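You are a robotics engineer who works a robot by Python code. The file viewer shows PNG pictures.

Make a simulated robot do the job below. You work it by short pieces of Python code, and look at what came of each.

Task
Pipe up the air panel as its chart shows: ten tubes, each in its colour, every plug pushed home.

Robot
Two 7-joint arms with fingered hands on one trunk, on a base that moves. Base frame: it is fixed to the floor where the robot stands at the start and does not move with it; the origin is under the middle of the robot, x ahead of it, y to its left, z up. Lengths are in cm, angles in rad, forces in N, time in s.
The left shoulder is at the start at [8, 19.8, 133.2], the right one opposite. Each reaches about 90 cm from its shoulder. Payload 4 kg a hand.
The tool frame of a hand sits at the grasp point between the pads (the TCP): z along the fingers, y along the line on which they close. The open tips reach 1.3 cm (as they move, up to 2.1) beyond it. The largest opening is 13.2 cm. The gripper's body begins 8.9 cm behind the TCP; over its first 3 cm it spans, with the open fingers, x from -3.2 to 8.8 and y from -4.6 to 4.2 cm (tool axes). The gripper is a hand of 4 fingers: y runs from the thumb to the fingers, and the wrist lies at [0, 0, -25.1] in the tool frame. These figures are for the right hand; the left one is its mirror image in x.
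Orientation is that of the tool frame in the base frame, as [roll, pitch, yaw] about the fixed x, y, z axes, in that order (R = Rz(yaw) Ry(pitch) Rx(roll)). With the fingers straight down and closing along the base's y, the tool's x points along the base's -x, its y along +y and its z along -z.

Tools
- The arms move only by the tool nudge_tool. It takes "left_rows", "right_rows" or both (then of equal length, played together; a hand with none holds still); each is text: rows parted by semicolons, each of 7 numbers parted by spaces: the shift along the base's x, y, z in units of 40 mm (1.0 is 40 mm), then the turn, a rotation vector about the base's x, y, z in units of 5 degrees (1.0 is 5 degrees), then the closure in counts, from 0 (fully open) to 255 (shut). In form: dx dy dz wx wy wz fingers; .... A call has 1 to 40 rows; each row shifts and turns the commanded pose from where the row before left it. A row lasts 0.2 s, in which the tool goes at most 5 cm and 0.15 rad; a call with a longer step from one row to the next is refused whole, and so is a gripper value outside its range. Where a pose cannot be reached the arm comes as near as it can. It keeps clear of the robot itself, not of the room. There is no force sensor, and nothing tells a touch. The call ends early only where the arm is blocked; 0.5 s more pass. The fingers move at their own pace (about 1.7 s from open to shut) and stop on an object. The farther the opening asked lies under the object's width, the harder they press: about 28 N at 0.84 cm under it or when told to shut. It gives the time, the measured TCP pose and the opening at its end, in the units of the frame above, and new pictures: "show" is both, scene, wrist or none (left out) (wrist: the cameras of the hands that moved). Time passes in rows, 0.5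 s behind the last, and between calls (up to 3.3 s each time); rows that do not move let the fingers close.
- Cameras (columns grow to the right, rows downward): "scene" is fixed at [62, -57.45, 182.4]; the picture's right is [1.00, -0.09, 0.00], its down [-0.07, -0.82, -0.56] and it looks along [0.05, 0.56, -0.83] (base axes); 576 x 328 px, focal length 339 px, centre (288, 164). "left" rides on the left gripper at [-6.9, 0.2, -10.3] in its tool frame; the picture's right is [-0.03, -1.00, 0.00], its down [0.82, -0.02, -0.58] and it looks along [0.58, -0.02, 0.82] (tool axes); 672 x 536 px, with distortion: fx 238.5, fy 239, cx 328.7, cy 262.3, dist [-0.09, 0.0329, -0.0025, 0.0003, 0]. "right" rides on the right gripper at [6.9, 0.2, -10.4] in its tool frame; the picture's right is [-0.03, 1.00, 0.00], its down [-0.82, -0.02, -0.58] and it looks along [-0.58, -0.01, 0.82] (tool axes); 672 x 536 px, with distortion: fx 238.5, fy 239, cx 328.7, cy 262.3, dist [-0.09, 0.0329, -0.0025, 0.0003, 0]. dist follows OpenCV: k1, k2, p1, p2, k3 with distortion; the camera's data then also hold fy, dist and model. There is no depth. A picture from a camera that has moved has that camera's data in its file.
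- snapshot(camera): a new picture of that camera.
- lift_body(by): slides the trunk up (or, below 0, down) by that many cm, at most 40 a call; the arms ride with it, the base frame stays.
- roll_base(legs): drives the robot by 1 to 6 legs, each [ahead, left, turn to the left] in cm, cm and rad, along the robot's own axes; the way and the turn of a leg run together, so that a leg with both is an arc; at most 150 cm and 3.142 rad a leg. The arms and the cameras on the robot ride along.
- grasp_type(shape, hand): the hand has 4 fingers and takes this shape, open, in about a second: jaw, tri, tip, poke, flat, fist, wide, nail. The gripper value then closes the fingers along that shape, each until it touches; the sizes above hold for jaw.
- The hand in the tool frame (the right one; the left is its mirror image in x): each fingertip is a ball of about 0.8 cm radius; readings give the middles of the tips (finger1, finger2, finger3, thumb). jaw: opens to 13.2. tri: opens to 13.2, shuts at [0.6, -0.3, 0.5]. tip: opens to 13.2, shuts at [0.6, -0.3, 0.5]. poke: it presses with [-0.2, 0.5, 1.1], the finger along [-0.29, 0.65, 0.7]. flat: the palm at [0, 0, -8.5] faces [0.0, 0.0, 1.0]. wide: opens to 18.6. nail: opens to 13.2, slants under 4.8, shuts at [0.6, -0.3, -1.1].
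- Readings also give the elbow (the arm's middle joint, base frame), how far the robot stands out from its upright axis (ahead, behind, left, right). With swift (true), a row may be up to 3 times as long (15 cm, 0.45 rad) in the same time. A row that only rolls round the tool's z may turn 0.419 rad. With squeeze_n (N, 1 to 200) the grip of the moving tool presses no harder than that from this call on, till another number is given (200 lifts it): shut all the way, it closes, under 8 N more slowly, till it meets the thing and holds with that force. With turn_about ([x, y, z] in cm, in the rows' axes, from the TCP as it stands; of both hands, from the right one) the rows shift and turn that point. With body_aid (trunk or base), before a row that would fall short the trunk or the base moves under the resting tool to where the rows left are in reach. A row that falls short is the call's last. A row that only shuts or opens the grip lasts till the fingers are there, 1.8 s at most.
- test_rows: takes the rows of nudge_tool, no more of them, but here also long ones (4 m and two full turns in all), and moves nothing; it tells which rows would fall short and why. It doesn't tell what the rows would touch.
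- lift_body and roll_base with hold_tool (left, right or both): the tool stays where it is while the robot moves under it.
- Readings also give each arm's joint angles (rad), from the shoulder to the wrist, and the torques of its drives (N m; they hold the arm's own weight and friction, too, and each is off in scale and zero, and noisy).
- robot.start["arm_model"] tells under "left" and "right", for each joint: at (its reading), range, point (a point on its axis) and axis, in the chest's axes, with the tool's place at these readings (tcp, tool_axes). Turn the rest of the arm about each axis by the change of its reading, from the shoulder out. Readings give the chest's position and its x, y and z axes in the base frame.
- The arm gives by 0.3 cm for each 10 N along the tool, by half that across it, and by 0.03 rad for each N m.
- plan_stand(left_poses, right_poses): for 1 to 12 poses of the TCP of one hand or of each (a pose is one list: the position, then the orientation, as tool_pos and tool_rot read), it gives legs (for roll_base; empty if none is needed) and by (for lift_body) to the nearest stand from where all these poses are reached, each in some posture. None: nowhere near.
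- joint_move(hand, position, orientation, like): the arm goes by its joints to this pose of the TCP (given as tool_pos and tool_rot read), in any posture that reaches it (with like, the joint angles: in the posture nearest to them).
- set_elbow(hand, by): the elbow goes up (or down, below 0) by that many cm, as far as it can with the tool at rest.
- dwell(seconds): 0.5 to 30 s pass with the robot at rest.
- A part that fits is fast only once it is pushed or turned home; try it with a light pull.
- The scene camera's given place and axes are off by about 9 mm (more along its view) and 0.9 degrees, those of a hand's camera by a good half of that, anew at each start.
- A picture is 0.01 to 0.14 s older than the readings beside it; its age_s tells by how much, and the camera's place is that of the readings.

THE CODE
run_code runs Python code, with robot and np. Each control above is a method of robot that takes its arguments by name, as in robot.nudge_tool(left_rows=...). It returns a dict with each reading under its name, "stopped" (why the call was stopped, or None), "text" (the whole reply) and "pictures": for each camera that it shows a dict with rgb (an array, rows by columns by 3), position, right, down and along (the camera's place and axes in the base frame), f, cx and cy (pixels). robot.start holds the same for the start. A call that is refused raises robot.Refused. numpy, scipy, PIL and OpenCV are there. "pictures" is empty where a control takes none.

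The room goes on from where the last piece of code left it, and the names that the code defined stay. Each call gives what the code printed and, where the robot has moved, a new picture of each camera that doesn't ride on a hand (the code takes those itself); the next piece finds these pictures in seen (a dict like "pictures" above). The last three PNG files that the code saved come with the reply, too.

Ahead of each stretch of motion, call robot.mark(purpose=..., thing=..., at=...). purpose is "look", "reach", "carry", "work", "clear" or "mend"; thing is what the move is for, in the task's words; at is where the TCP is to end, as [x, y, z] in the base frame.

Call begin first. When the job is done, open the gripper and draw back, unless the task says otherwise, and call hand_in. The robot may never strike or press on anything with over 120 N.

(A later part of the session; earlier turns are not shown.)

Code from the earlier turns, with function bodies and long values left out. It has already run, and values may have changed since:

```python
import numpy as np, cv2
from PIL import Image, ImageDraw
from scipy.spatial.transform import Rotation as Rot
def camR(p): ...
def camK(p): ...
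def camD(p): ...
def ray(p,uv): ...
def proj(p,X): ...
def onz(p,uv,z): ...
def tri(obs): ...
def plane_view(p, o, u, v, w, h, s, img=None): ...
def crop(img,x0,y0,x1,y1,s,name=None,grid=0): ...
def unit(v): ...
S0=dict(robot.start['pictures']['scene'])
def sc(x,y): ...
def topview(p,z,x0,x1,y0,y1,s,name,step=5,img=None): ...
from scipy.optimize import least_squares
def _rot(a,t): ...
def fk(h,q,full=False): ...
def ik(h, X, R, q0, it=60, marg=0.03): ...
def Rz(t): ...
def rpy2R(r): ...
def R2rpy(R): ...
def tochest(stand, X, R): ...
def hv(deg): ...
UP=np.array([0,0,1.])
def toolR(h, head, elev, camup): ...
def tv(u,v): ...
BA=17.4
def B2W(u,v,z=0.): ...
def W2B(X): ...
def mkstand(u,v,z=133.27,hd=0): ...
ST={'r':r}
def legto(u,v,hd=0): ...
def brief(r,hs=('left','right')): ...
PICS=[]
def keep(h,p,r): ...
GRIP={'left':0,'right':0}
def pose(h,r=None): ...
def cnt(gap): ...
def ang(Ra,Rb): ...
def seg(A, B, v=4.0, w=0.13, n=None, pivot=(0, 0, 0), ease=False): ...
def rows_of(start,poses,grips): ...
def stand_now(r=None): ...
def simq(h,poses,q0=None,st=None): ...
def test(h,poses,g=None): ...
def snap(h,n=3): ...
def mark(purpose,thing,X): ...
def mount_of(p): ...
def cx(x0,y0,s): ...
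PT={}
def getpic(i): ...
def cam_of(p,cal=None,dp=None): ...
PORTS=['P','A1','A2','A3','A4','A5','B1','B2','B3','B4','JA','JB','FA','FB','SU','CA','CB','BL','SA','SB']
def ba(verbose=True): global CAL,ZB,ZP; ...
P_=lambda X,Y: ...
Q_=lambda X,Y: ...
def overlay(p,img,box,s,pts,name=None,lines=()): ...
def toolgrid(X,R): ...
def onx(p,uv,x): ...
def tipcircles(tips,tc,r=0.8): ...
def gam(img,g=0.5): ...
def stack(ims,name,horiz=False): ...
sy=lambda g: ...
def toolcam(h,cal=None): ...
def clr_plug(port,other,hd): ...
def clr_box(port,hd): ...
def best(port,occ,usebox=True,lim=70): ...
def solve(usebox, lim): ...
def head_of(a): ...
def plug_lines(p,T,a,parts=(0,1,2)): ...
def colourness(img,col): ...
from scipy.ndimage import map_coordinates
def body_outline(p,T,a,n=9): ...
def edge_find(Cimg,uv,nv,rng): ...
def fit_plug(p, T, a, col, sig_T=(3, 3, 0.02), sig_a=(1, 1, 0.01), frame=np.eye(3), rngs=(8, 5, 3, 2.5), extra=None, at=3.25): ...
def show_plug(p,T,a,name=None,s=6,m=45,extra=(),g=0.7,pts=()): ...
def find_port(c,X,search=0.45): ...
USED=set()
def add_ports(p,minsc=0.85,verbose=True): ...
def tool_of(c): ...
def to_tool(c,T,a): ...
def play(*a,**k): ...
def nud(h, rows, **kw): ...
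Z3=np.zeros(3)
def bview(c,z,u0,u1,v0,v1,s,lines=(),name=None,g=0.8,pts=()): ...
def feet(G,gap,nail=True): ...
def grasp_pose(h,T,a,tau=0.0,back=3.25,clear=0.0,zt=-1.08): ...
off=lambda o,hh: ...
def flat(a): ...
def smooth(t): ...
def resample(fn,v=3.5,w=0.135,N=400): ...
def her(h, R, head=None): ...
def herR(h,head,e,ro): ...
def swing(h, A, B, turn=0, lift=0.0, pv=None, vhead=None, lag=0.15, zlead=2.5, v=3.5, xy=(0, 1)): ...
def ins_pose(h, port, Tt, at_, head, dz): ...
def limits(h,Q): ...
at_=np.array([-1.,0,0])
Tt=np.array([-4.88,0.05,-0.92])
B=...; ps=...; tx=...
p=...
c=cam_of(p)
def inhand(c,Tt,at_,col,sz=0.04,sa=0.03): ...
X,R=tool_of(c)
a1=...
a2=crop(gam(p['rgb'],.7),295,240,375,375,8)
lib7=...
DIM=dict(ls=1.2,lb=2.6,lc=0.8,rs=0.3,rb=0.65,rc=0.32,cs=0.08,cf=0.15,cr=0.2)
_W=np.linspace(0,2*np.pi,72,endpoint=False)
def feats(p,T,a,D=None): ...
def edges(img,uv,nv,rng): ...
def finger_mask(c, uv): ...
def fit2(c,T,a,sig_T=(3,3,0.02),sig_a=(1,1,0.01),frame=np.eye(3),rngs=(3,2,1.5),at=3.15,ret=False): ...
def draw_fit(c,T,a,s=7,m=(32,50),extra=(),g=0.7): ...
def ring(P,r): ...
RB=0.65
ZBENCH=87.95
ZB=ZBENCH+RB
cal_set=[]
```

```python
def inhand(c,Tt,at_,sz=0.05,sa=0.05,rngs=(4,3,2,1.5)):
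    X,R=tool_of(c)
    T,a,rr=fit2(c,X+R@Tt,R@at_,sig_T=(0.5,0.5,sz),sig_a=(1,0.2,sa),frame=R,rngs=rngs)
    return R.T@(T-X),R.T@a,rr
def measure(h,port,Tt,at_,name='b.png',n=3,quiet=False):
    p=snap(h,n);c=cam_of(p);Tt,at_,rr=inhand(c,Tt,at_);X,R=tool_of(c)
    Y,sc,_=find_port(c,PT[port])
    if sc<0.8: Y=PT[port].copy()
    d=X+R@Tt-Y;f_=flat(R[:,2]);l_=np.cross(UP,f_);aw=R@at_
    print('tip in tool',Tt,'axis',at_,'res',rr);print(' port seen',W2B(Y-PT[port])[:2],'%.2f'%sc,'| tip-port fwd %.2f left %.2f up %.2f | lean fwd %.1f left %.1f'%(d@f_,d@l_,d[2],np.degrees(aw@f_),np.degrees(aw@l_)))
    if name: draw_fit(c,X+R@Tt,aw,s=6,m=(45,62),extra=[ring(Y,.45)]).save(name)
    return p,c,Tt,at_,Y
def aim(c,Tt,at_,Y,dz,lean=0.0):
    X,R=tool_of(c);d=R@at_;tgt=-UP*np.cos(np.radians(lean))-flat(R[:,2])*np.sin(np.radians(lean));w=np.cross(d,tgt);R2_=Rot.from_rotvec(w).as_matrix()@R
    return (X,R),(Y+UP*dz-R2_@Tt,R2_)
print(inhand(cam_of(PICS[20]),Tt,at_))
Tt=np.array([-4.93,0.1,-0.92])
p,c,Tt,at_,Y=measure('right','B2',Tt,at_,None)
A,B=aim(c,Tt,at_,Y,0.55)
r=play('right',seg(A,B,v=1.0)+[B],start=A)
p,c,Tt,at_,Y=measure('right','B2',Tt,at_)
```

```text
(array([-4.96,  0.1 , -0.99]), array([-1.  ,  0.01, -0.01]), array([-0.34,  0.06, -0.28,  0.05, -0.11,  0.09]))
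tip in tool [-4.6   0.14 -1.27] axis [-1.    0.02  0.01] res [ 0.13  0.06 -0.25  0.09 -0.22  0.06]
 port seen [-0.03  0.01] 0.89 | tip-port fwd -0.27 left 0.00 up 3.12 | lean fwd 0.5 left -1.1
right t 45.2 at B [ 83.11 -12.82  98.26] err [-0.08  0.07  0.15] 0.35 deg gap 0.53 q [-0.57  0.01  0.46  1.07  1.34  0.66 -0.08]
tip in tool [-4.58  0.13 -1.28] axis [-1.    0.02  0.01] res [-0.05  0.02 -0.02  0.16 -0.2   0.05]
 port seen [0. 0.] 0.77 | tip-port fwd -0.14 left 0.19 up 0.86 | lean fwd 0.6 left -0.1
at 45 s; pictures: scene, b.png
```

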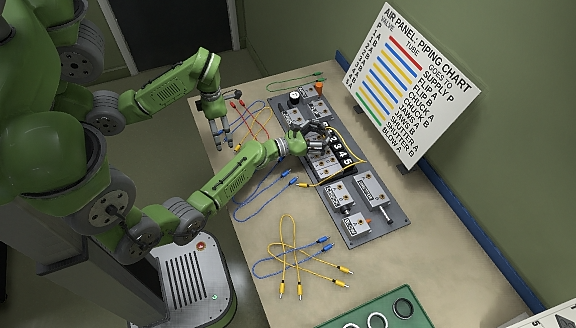

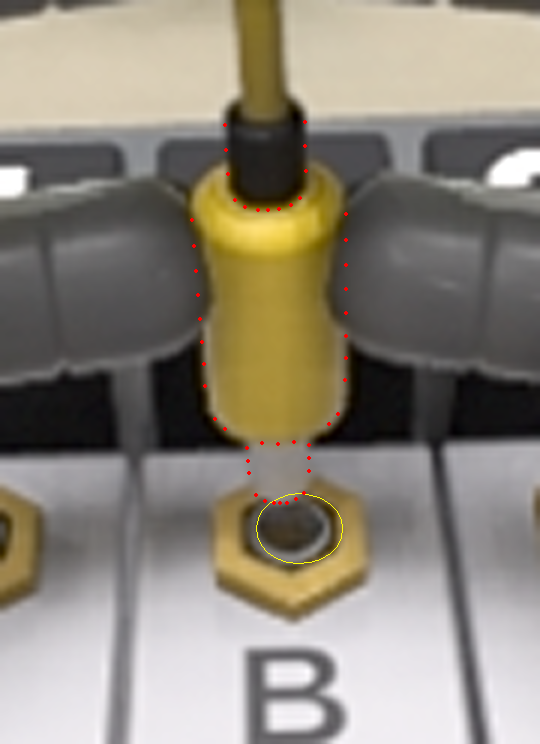

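```python
lib7=lib7.replace("return np.r_[((u-E)*nv).sum(1)*w/0.35,frame","q=((u-E)*nv).sum(1)*w/0.45;q=np.sign(q)*np.sqrt(np.log1p(q*q))\n            return np.r_[q,frame").replace("loss='cauchy',diff_step=None,","").replace("rr=s.fun[:len(E)]*.35","rr=s.fun[:len(E)]*.45")
lib7+=r'''
PA=BA+1.0
def plug_mask(c,T,a,grow=0.08):
    a=unit(a);e1=unit(np.cross(a,[1,0,.1]));e2=np.cross(a,e1);circ=np.outer(np.cos(_W),e1)+np.outer(np.sin(_W),e2);M=np.zeros(c['rgb'].shape[:2],np.uint8)
    for s0,s1,r in((-grow,1.2,.3+grow),(1.2-grow,4.6,.65+grow)):
        Q=proj(c,np.r_[T-a*s0+r*circ,T-a*s1+r*circ]);cv2.fillConvexPoly(M,cv2.convexHull(np.round(Q*16).astype(np.int32)),255,shift=4)
    return M
def find_port(c,X,search=0.45,mask=None):
    s=40;w=1.5;eu,ev=hv(PA),hv(PA+90);o=X-w*eu-w*ev
    im=plane_view(c,o,eu,ev,2*w,2*w,s).astype(np.float32);br=im[...,0]-im[...,2]*1.0+0.3*(im[...,0]+im[...,1])/2
    ok=np.ones(br.shape,np.float32) if mask is None else (plane_view(c,o,eu,ev,2*w,2*w,s,mask)<60).astype(np.float32)
    k=int(0.72*s);yy,xx=np.mgrid[-k:k+1,-k:k+1]/s;rr=np.hypot(xx,yy)
    hx=np.max([np.abs(xx*np.cos(t)+yy*np.sin(t)) for t in np.radians([90,30,150])],0)
    t=np.clip((hx-0.37)/0.2,0,1).astype(np.float32);t=t+0.25*np.exp(-((rr-0.37)/0.07)**2).astype(np.float32);mk=(rr<0.7).astype(np.float32)
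    cc=lambda A,B:cv2.matchTemplate(A.astype(np.float32),B.astype(np.float32),cv2.TM_CCORR)
    n=np.maximum(cc(ok,mk),1);sI=cc(br*ok,mk);sT=cc(ok,t*mk);num=cc(br*ok,t*mk)-sI*sT/n
    sc=num/np.sqrt(np.maximum(cc(br*br*ok,mk)-sI**2/n,1)*np.maximum(cc(ok,t*t*mk)-sT**2/n,1e-3));sc[n<0.25*mk.sum()]=-1
    yy,xx=np.mgrid[:sc.shape[0],:sc.shape[1]];px=(xx+k)/s-w;py=(yy+k)/s-w
    sc[np.hypot(px,py)>search]=-1;i=np.unravel_index(sc.argmax(),sc.shape)
    wt=np.maximum(sc-(sc[i]-0.02),0);Y=X+(eu*(wt*px).sum()+ev*(wt*py).sum())/wt.sum()
    sub=(slice(i[0],i[0]+2*k+1),slice(i[1],i[1]+2*k+1));sel=(rr>.56)&(rr<.7)&(ok[sub]>0)
    return Y,float(sc[i]),float(np.percentile((im[...,0]-im[...,2])[sub][sel],10)) if sel.any() else 0.
'''
open('lib7.py','w').write(lib7); exec(lib7)
def analyse(p,port,Tt,at_,name='b.png',zp=-0.93,fit=True):
    c=cam_of(p);rr=None
    if fit:
        Tt=Tt.copy();Tt[2]+=zp-(Tt-3.15*at_)[2];Tt,at_,rr=inhand(c,Tt,at_,sz=0.025,sa=0.03)
    X,R=tool_of(c);Y,sc,_=find_port(c,PT[port],mask=plug_mask(c,X+R@Tt,R@at_))
    if sc<0.75: Y=PT[port].copy()
    d=X+R@Tt-Y;f_=flat(R[:,2]);l_=np.cross(UP,f_);aw=R@at_
    print('tip in tool',Tt,'axis',at_,'res',rr);print(' port seen',W2B(Y-PT[port])[:2],'%.2f'%sc,'| tip-port fwd %.2f left %.2f up %.2f | lean fwd %.1f left %.1f'%(d@f_,d@l_,d[2],np.degrees(aw@f_),np.degrees(aw@l_)))
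    if name: draw_fit(c,X+R@Tt,aw,s=6,m=(45,62),extra=[ring(Y,.45)]).save(name)
    return c,Tt,at_,Y
for i in (19,20,21): print(i,inhand(cam_of(PICS[i]),np.array([-4.95,.1,-.93]),np.array([-1,.02,0]),sz=0.025,sa=0.03))
for n in ('B1','B2','B3'): Yq=find_port(cam_of(PICS[21]),PT[n]);print(n,W2B(Yq[0]-PT[n]),Yq[1:])
for n in ('B1','B3'): Yq=find_port(cam_of(p),PT[n]);print(n,W2B(Yq[0]-PT[n]),Yq[1:])
c,Tt,at_,Y=analyse(p,'B2',np.array([-4.95,.1,-.93]),np.array([-1,.02,0]))
```

```text
19 (array([-4.91,  0.06, -0.96]), array([-1.  ,  0.  , -0.01]), array([ 0.07,  0.25, -0.14,  0.04, -0.11,  0.07]))
20 (array([-4.99,  0.1 , -0.97]), array([-1.  ,  0.01, -0.01]), array([-0.25,  0.03, -0.28,  0.05, -0.13,  0.08]))
21 (array([-4.92,  0.13, -1.02]), array([-1.  ,  0.02, -0.03]), array([-0.03, -0.27, -0.27,  0.1 , -0.4 ,  0.08]))
B1 [-0. -0.  0.] (0.9876471757888794, 63.0)
B2 [ 0.02 -0.    0.  ] (0.8975343108177185, 47.0)
B3 [-0.02  0.02  0.  ] (0.9816182255744934, 67.0)
B1 [0.   0.13 0.  ] (0.9763053059577942, 63.0)
B3 [-0.03  0.11  0.  ] (0.9843057990074158, 73.0)
tip in tool [-4.92  0.12 -1.01] axis [-1.    0.02 -0.02] res [-0.13 -0.31 -0.27  0.14 -0.43  0.08]
 port seen [0.01 0.11] 0.92 | tip-port fwd 0.12 left 0.09 up 0.52 | lean fwd -1.5 left -0.0
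at 45 s; pictures: b.png
```

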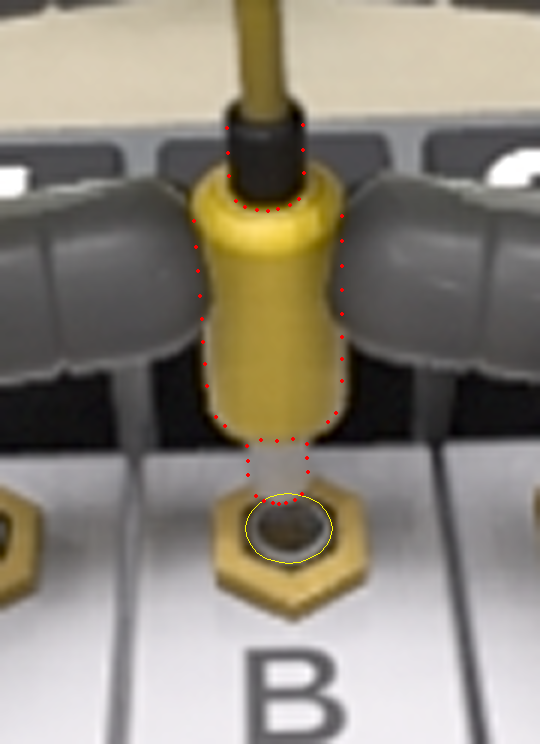

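```python
mark('work','yellow plug into valve 2B',PT['B2']+UP*3.7)
X,R=tool_of(c);f_=flat(R[:,2]);l_=np.cross(UP,f_);g=255
r=nud('right',[(-0.08*f_-0.1*l_-0.25*UP,Z3,g),(-0.25*UP,Z3,g),(-0.3*UP,Z3,g),(-0.3*UP,Z3,g)])
p=snap('right');c,Tt2,at2,Y=analyse(p,'B2',Tt,at_,None,fit=False)
X,R=tool_of(c)
stack([draw_fit(c,X+R@Tt,R@at_,s=6,m=(45,62),extra=[ring(Y,.45)]),crop(gam(p['rgb'],.7),290,230,380,354,6)],'b.png',True)
```

```text
right t 46.5 None at B [ 82.99 -13.03  97.55] gap 0.52 tq [-0.35, 9.1, 8.7, 4.6, -0.04, 0.17, -0.01]
tip in tool [-4.92  0.12 -1.01] axis [-1.    0.02 -0.02] res None
 port seen [0. 0.] 0.74 | tip-port fwd 0.05 left -0.16 up -0.59 | lean fwd -1.3 left 0.0
at 46 s; pictures: scene, b.png
```

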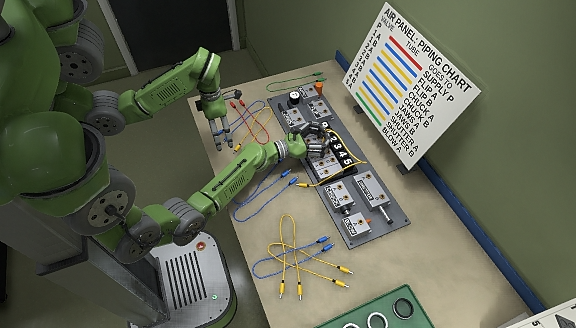

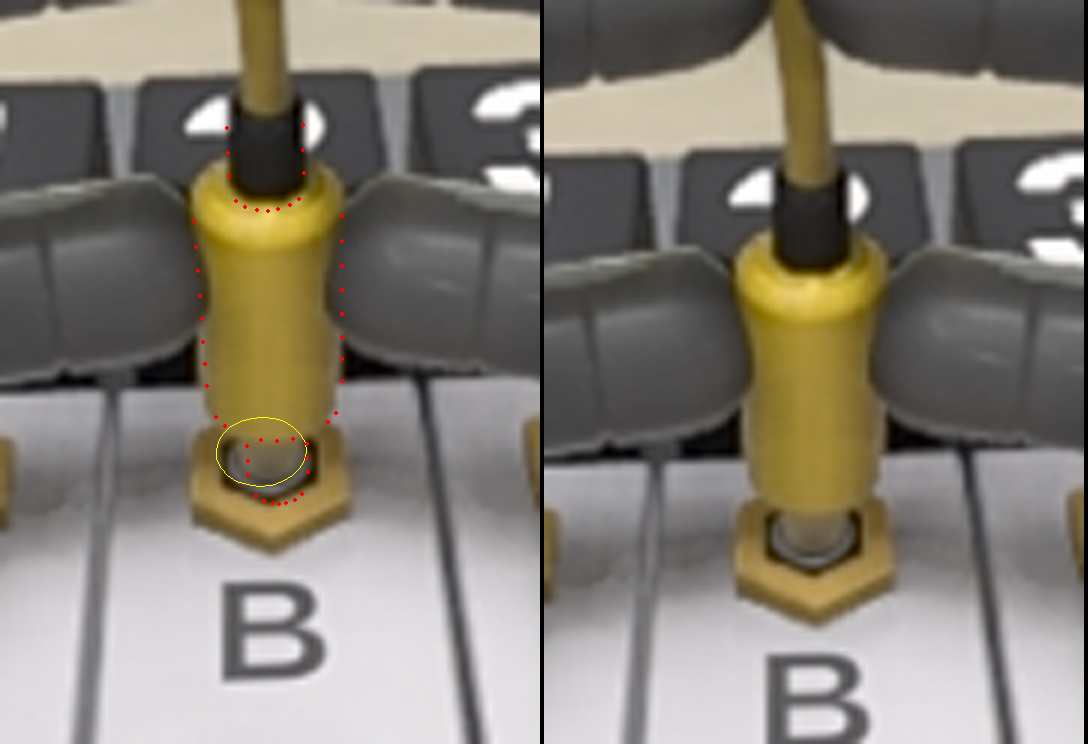

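```python
r=nud('right',[(-0.05*f_-0.2*UP,Z3,g),(-0.25*UP,Z3,g),(-0.25*UP,Z3,g),(-0.25*UP,Z3,g),(-0.15*UP,Z3,g)],squeeze_n=16);print(r['right_fingertips'])
p=snap('right');c,Tt2,at2,Y=analyse(p,'B2',Tt,at_,None,fit=False)
X,R=tool_of(c)
stack([draw_fit(c,PT['B2']-UP*1.2,-UP,s=6,m=(45,62),extra=[ring(Y,.45)]),crop(gam(p['rgb'],.7),290,230,380,354,6)],'b.png',True)
```

```text
right t 47.8 None at B [ 83.06 -13.02  96.82] gap 0.33 tq [-0.07, 3.91, 4.17, 1.13, 1.0, -0.12, 0.08]
[[1.78, 0.39, -1.31], [-1.78, 1.1, -1.22], [-1.8, -1.13, -1.22], [1.88, -0.73, -1.2]]
tip in tool [-4.92  0.12 -1.01] axis [-1.    0.02 -0.02] res None
 port seen [0. 0.] -0.02 | tip-port fwd 0.09 left -0.14 up -1.10 | lean fwd -1.5 left 0.4
at 48 s; pictures: scene, b.png
```

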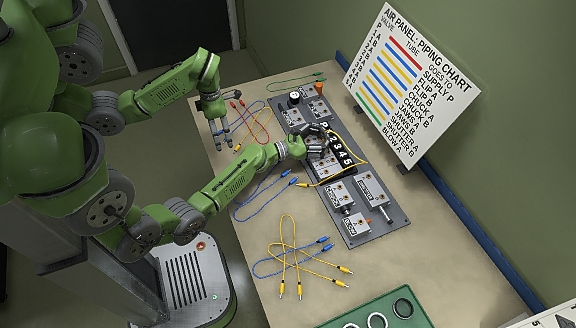

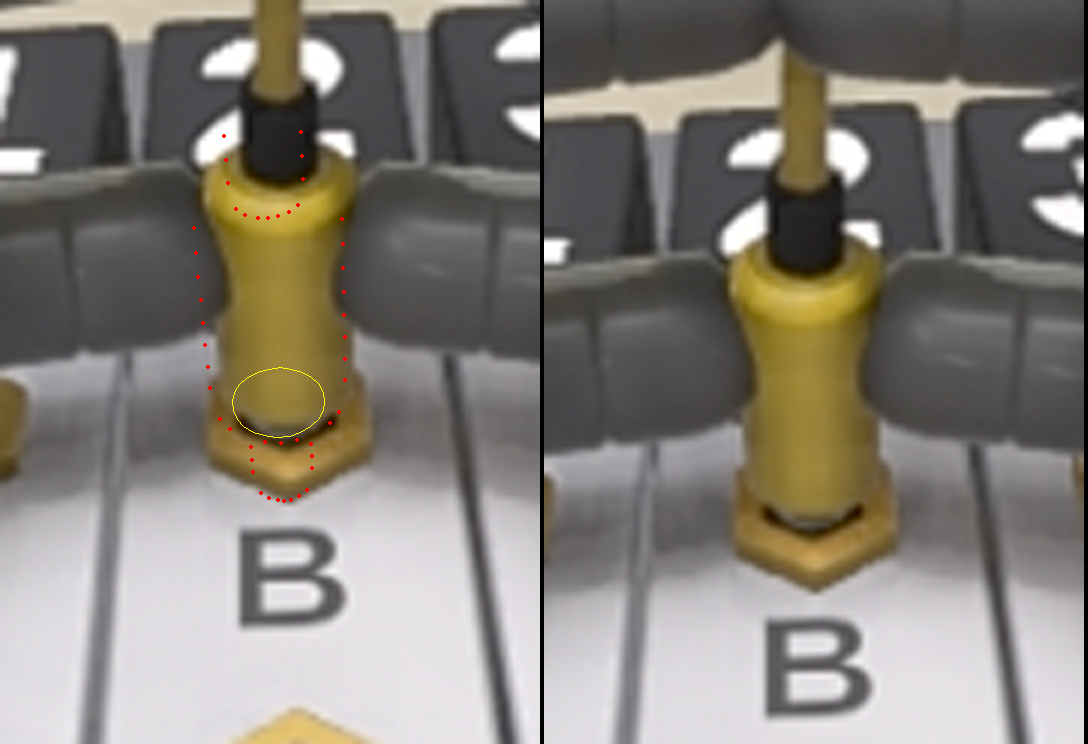

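```python
def portview(p,port,s=6):
    c=cam_of(p);u=proj(c,PT[port]+UP*1.2);return crop(gam(p['rgb'],.7),u[0]-38,u[1]-62,u[0]+38,u[1]+45,s)
p0=p
r=nud('right',[(-0.2*UP,Z3,g)]*4,squeeze_n=24);print(r['right_fingertips'])
p=snap('right')
stack([portview(p0,'B2'),portview(p,'B2')],'b.png',True)
```

```text
right t 49.0 None at B [ 83.   -13.03  96.42] gap 0.21 tq [-1.04, 0.9, 1.01, -1.86, 1.75, -0.35, 0.05]
[[1.81, 0.25, -1.28], [-1.78, 1.1, -1.22], [-1.8, -1.13, -1.22], [1.95, -0.56, -1.2]]
at 49 s; pictures: scene, b.png
```

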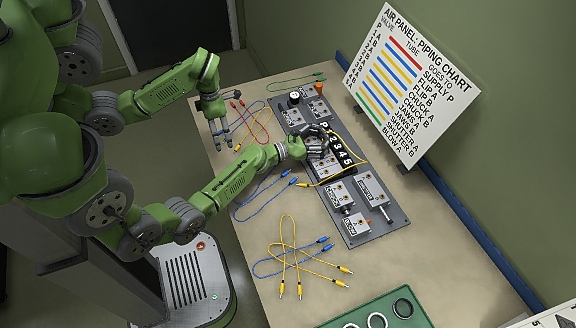

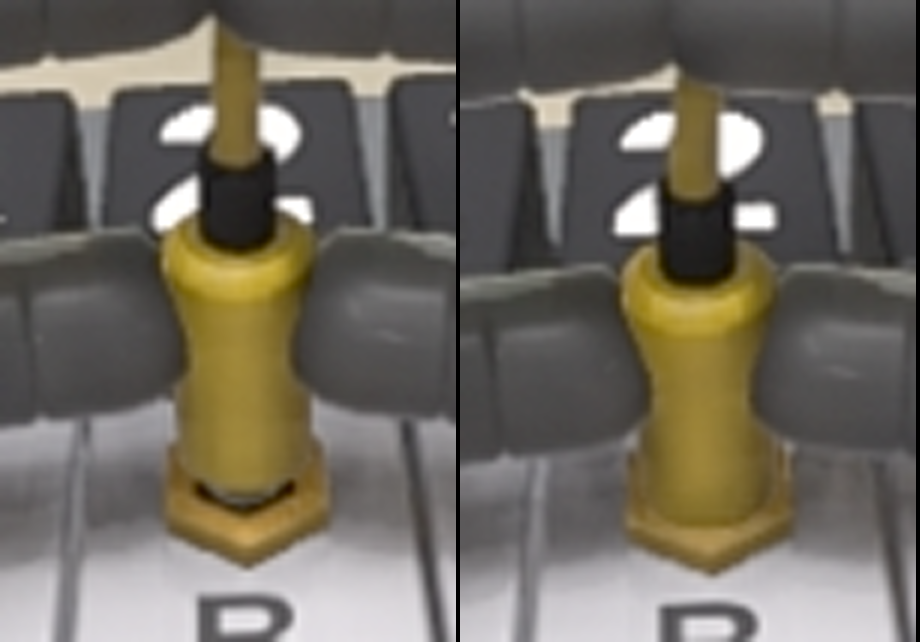

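```python
p0=p
r=nud('right',[(-0.2*UP,Z3,g)]*2);p1=snap('right')
r=nud('right',[(0.4*UP,Z3,g)]*3+[(0.3*UP,Z3,g)]);p=snap('right');print(r['right_fingertips'])
stack([portview(q,'B2',5) for q in (p0,p1,p)],'b.png',True)
```

```text
right t 49.6 None at B [ 83.01 -13.02  96.4 ] gap 0.21 tq [-1.25, -0.42, -1.82, -3.93, 2.17, -0.39, 0.1]
right t 50.6 None at B [ 82.99 -12.96  96.4 ] gap 0.2 tq [0.58, 9.2, 9.91, 5.88, -0.13, 0.27, 0.0]
[[1.81, 0.25, -1.28], [-1.78, 1.1, -1.22], [-1.8, -1.13, -1.22], [1.95, -0.56, -1.2]]
at 51 s; pictures: scene, b.png
```

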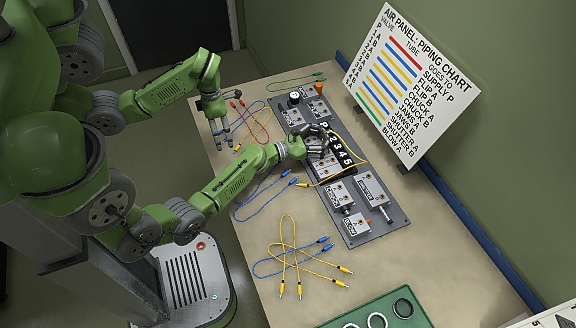

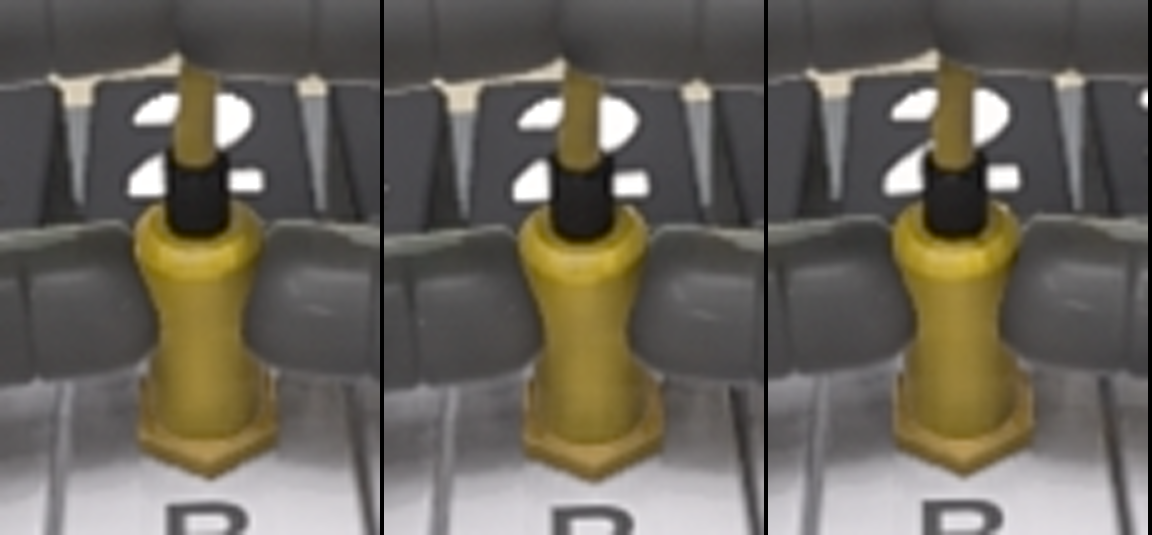

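```python
p0=p
r=nud('right',[(0.28*UP,Z3,g)]*2);p=snap('right')
stack([portview(q,'B2',5) for q in (p0,p)],'b.png',True)
crop(p['rgb'],0,0,672,440,1.5,'a.png')
S=snap('scene');bview(cam_of(S0)|{'rgb':S['rgb']},ZB,42,100,-62,26,13,name='c.png',g=1)
```

```text
right t 51.2 None at B [ 82.97 -12.97  96.51] gap 0.15 tq [0.16, 13.63, 14.54, 9.52, -1.15, 0.21, -0.04]
at 51 s; pictures: scene, b.png, a.png, c.png
```

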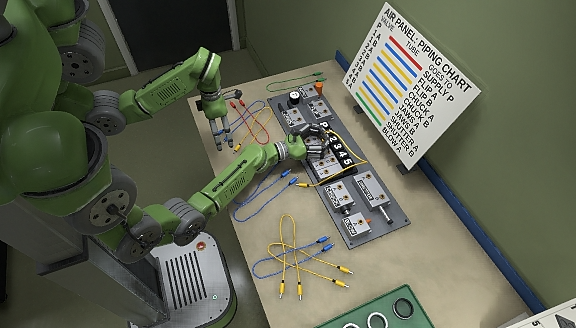

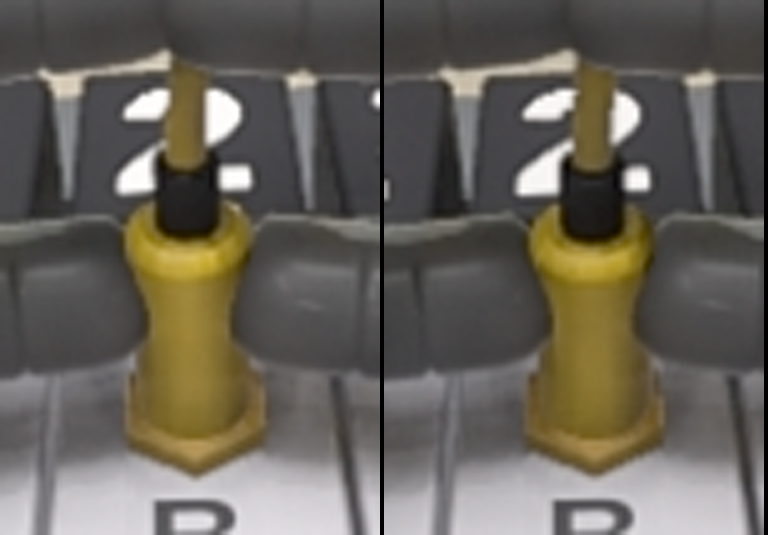

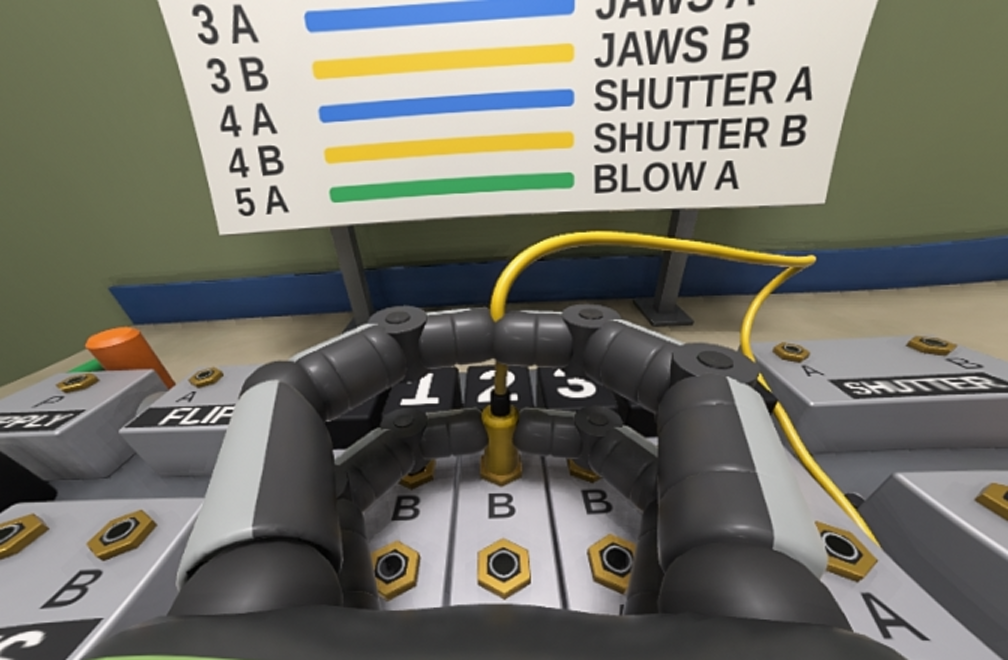

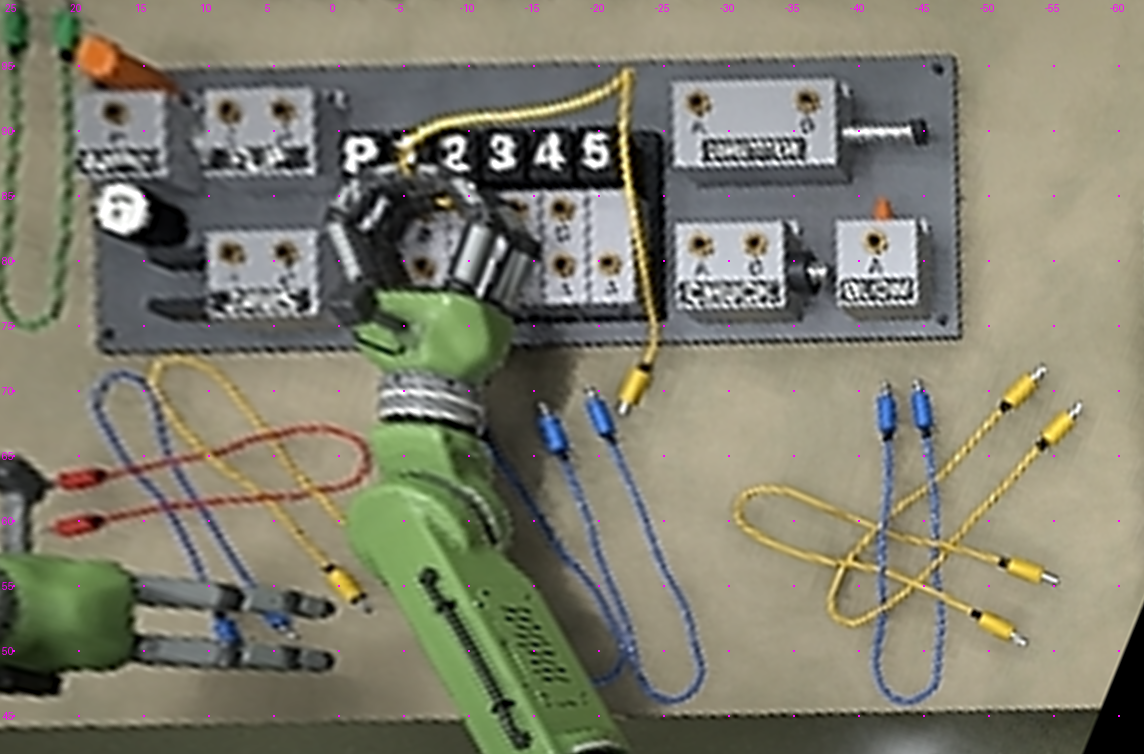

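```python
def scam(S): return cam_of(S0)|{'rgb':S['rgb']}
def along_ray(c,uv,c2,col,d0=5,d1=40):
    d=np.arange(d0,d1,0.1);X=np.array(c['position'])+d[:,None]*ray(c,uv);q=proj(c2,X)
    v=map_coordinates(cv2.GaussianBlur(colourness(c2['rgb'],col),(0,0),.7),[q[:,1],q[:,0]],order=1);v[X[:,2]<88]=-99;k=v.argmax();return X[k],v[k]
c=cam_of(p);cs=scam(S)
for uv in [(500,300),(520,255),(590,236),(700,247),(808,261),(770,288),(747,335),(775,400),(820,475),(868,535)]:
    X,v=along_ray(c,np.array(uv)/1.5,cs,'y');print(W2B(X),round(v))
crop(S['rgb'],280,110,380,200,9,'a.png',grid=10)
```

```text
[ 84.43 -13.24  98.38] 25
[ 84.11 -13.94 100.  ] 16
[ 84.13 -16.14 100.5 ] 21
[ 78.94 -16.94 101.45] 13
[ 88.19 -27.06  98.31] 44
[ 88.99 -26.44  96.8 ] 40
[ 88.09 -25.52  94.74] 9
[ 84.24 -25.01  93.61] 30
[ 81.01 -25.26  92.46] 20
[ 78.72 -25.34  92.11] 29
at 51 s; pictures: a.png
```

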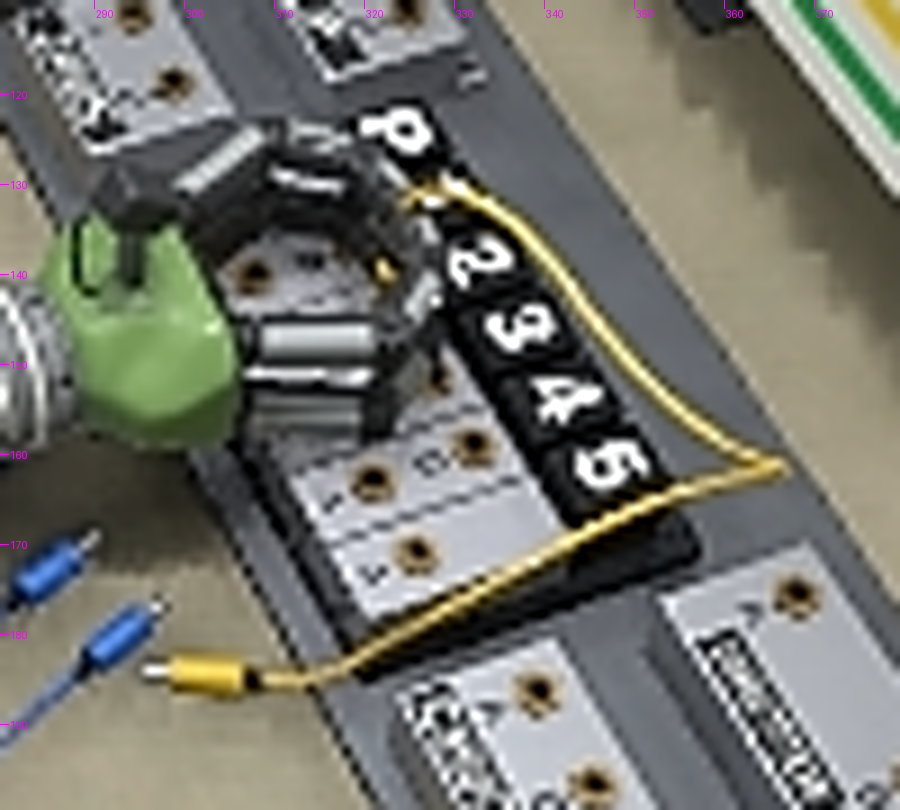

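```python
USED.add('B2');add_ports(PICS[22],0.85)
X,R=pose('right');X=X+UP*0.45
Bn=(B2W(66,-35,106),toolR('right',BA+0,12,True))
mark('clear','yellow tube at valve 2B',Bn[0])
P1=(X-UP*0.45,R);P2=(P1[0]-f_*1.6+UP*.1,R);P3=(P1[0]-f_*4+UP*1.5,R);P4=(P1[0]-f_*7+UP*4.5-l_*2,R)
ps=[P1,P1,P2,P3,P4]+seg(P4,Bn,v=4)
print(test('right',ps))
r=play('right',ps,[255]+[cnt(2.5)]*(len(ps)-1),start=(X,R))
p=snap('right');S=snap('scene');c=cam_of(p);cs=scam(S)
crop(p['rgb'],0,0,672,440,2,'a.png');crop(S['rgb'],270,105,390,215,7,'b.png',grid=10)
```

```text
ports ['B1 [-0.04 -0.  ] 0.99', 'B3 [-0.07  0.04] 0.98', 'JA [-0.01 -0.04] 0.97', 'CA [-0.07  0.09] 0.97']
right hand would fall short: row 11 (row 11: joint 2, 5 at its end (1 is at the shoulder); short by 1.7 cm and 0.017 rad; another posture of the arm reaches the last pose; with body_aid the robot looks for a place from which the rows are in reach)
right fingertips at the last pose, as now bent (base frame): [[72.7, -14.3, 108.5], [72.4, -15.2, 104.9], [71.7, -13.1, 104.9], [72.6, -13.4, 108.6]]
right t 55.3 at B [ 66.75 -33.87 105.89] err [ 0.75  1.13 -0.11] 0.96 deg gap 2.59 q [-0.05 -1.17  1.18  1.7   2.88  0.39 -1.5 ]
at 55 s; pictures: scene, a.png, b.png
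```

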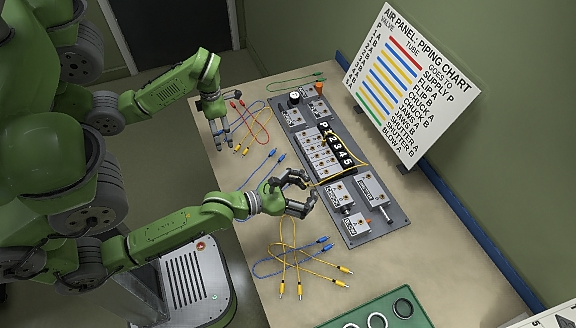

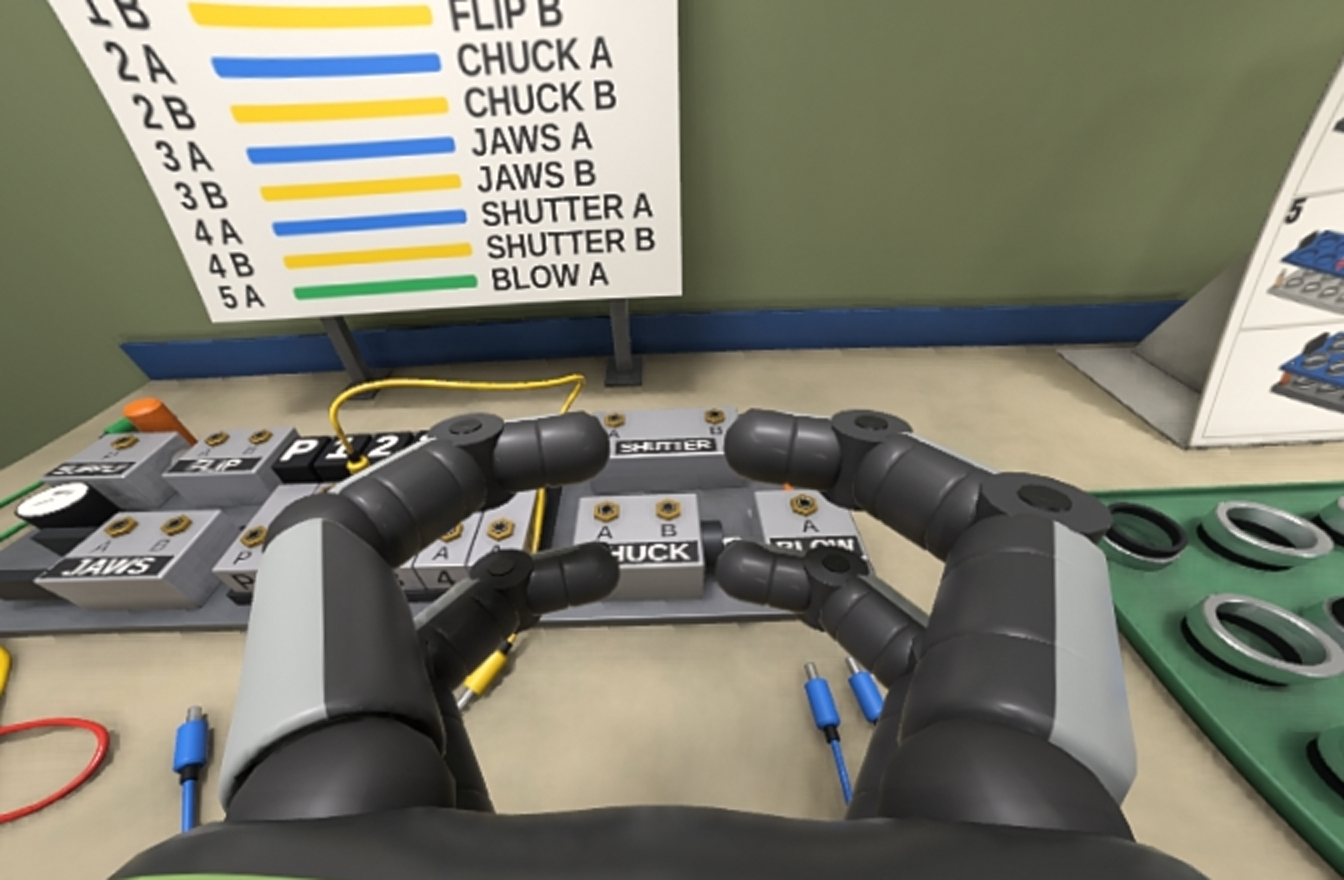

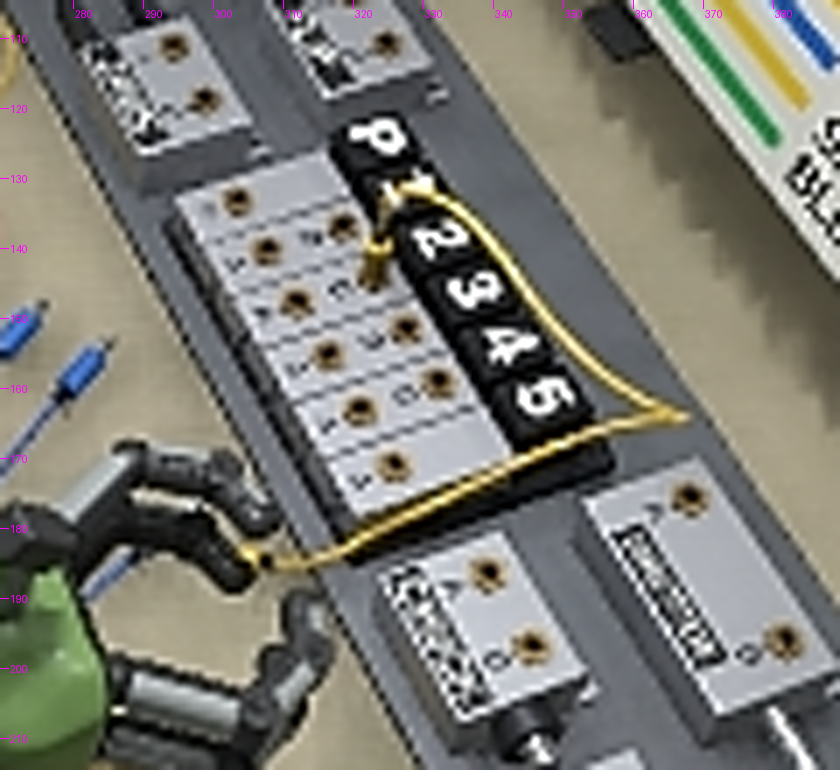

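```python
add_ports(p,0.9)
f=cx(0,0,2);fs=cx(280,110,9)
cS=scam(snap('scene'))
tipX=tri([(c,np.array(f(461,708))),(cam_of(S0),np.array(fs(145,671)))]);colX=tri([(c,np.array(f(510,645))),(cam_of(S0),np.array(fs(258,680)))])
print(W2B(tipX[0]),tipX[1],W2B(colX[0]),colX[1])
T=onz(c,f(461,708),ZB);a=flat(T-onz(c,f(510,645),ZB+.4));print(W2B(T),head_of(a)-BA)
G=grasp_pose('right',T,hv(BA+170),back=2.3);H=(G[0]+UP*7+B2W(-1,0),G[1])
def check(h,ps):
    Q,E=simq(h,ps);tx=test(h,ps[:40]).split('\n')[0]
    print(len(ps),'rows; ik',E.max().round(2),'end',Q[-1],'margin',limits(h,Q),'step %.2f'%np.abs(np.diff(np.r_[[ST['r'][h+'_joint angles']],Q],axis=0)).max(),tx);return 'every row' in tx
A=pose('right');M=((A[0]+H[0])/2+UP*2,toolR('right',BA-15,50,True))
ps=seg(A,M)+seg(M,H);ok=check('right',ps)
```

```text
ports ['A5 [0.01 0.07] 0.91', 'CA [-0.01  0.08] 0.91', 'CB [-0.05  0.08] 0.91', 'BL [-0.09  0.14] 0.90']
[ 68.53 -21.34  87.56] [array([-0.6, -0.5]), array([-0. ,  0.3])] [ 71.64 -24.2   89.47] [array([-0.5, -0.4]), array([-0. ,  0.2])]
[ 68.05 -21.91  88.6 ] 150.20575807982968
12 rows; ik 0.01 end [-0.25  0.11  1.36  0.26  2.4   2.14 -1.89] margin [1.52 0.01 0.   0.23 0.23 0.72 1.11] step 0.24 every row is in reach
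at 55 s; pictures: scene
```

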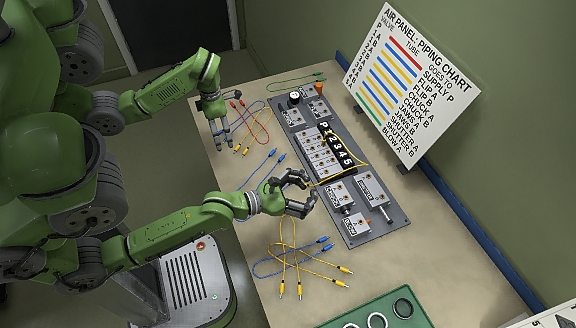

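```python
mark('reach','yellow tube, free plug',G[0])
r=play('right',ps+[H],cnt(2.1))
p=snap('right');c=cam_of(p);add_ports(p,0.9)
T,a,e,b=fit_plug(c,T,a,'y',sig_T=(3,3,.1),sig_a=(1,1,.1),rngs=(14,10,6,3));T,a,rr=fit2(c,T,a,sig_T=(3,3,.15),sig_a=(1,1,.1));print(W2B(T),W2B(a),head_of(a)-BA,rr)
crop(gam(p['rgb'],.8),100,20,572,400,2.5,'a.png')
```

```text
right t 58.4 at B [ 70.51 -22.75  94.59] err [-0.57 -0.12 -0.08] 0.19 deg gap 1.99 q [-0.26  0.07  1.3   0.43  2.32  2.26 -1.96]
ports ['A1 [-0.11 -0.11] 0.98', 'A2 [-0.11 -0.07] 0.98', 'A3 [-0.11 -0.03] 0.98', 'A4 [-0.11 -0.02] 0.92']
[ 67.92 -21.58  88.01] [-0.82  0.54 -0.18] 146.4591539702244 [ 0.7   0.13 -0.3   0.15 -0.25  0.1 ]
at 58 s; pictures: scene, a.png
```

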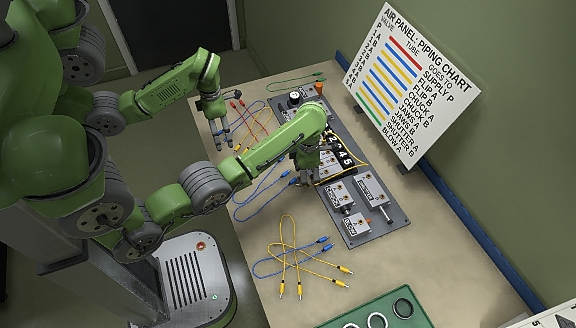

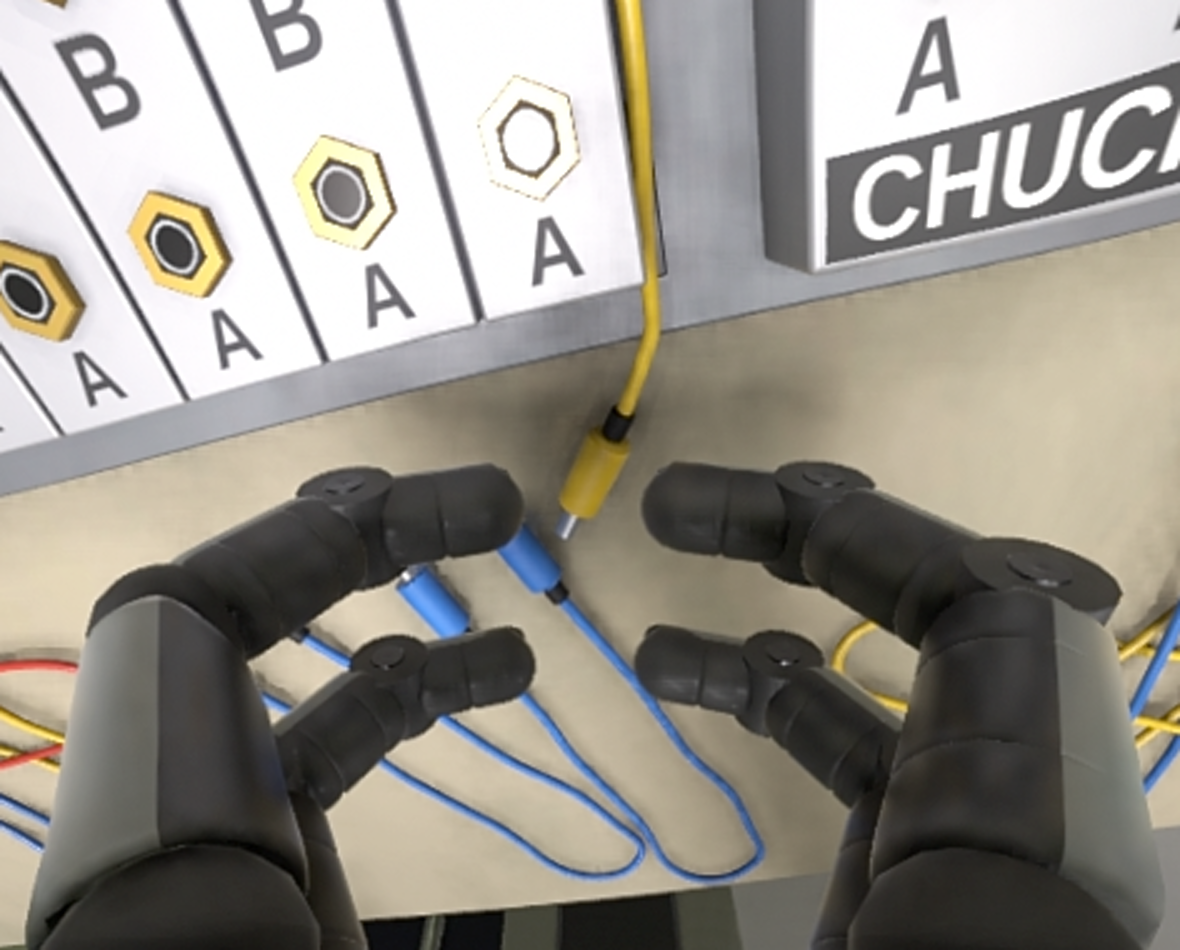

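```python
R_=toolR('right',PA+180,90,False);A=tool_of(c)
def at_b(u,v,hh): return (B2W(u,v,ZBENCH+0.8-1.08+hh),R_)
ps=seg(A,at_b(71.3,-23.3,2.0),n=3)+[at_b(71.3,-23.3,1.1),at_b(71.3,-23.6,.6),at_b(71.3,-24.1,.3),at_b(71.3,-24.6,.1),at_b(71.3,-24.6,.05)]
r=play('right',ps,cnt(2.4),start=A);print(r['right_joint torques'])
p=snap('right');c=cam_of(p)
crop(gam(p['rgb'],.7),200,130,472,380,4,'a.png')
```

```text
right t 60.5 at B [ 71.72 -24.35  88.58] err [0.42 0.25 0.86] 0.87 deg gap 2.3 q [-0.21  0.1   1.13  0.45  2.45  2.05 -2.08]
[2.35, 6.6, 6.48, 2.08, -1.3, -0.74, 0.11]
at 61 s; pictures: scene, a.png
```

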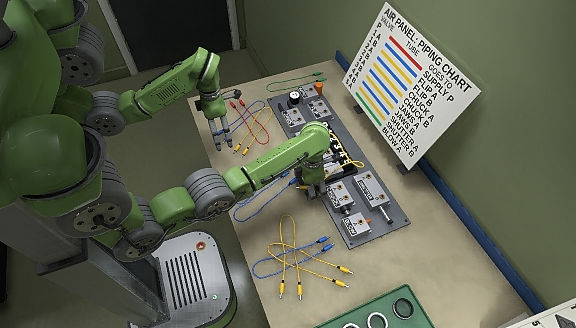

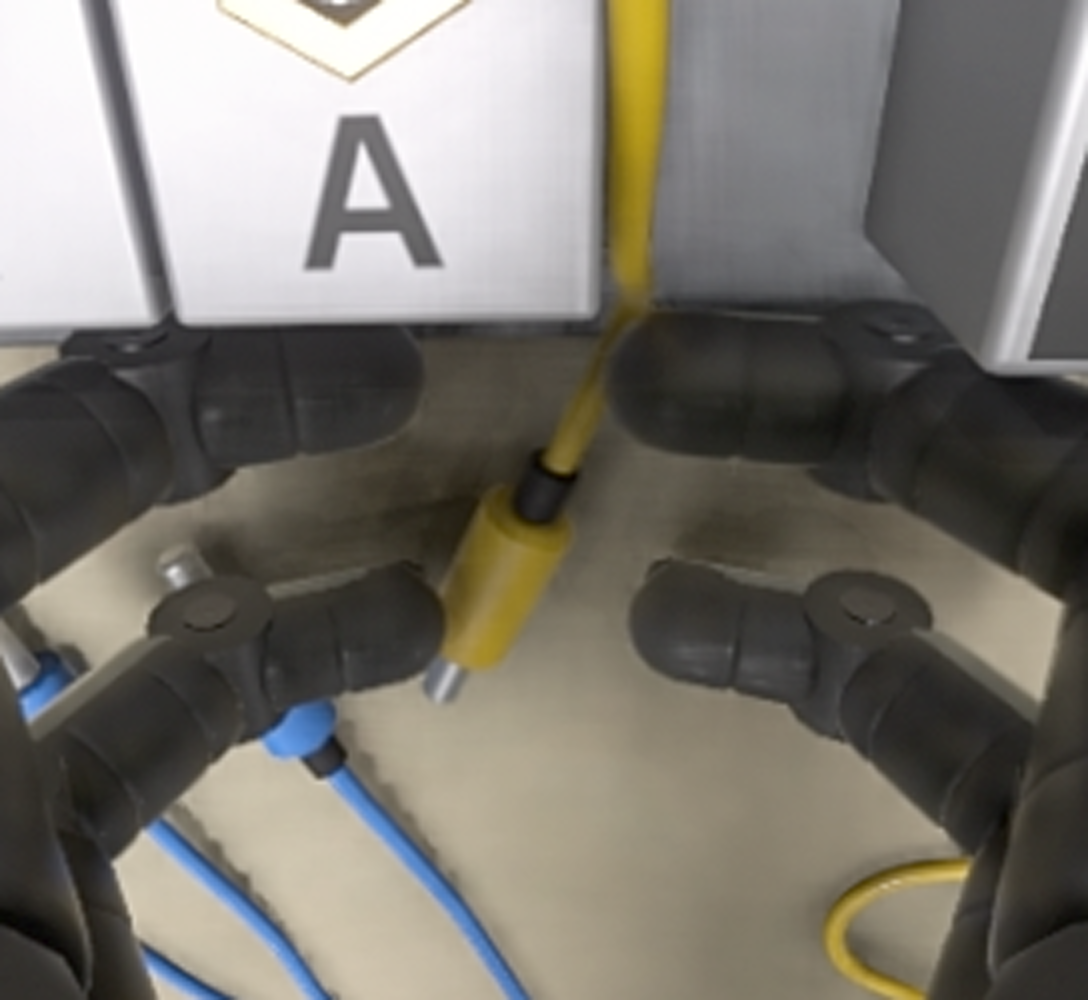

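```python
g=GRIP['right']
r=nud('right',[(UP*0.9+B2W(-.2,0),Z3,g),(B2W(-.6,0),Z3,g),(B2W(-.1,-.1)-UP*.5,Z3,g),(B2W(0,-.1)-UP*.4,Z3,g)])
p=snap('right');c=cam_of(p);print(W2B(tool_of(c)[0]))
crop(gam(p['rgb'],.7),200,130,472,380,4,'a.png')
```

```text
right t 62.2 None at B [ 70.72 -24.96  88.26] gap 2.99 tq [-1.02, 9.59, 9.29, 4.17, 0.77, -0.26, -0.09]
[ 70.66 -25.05  88.11]
at 63 s; pictures: scene, a.png
```

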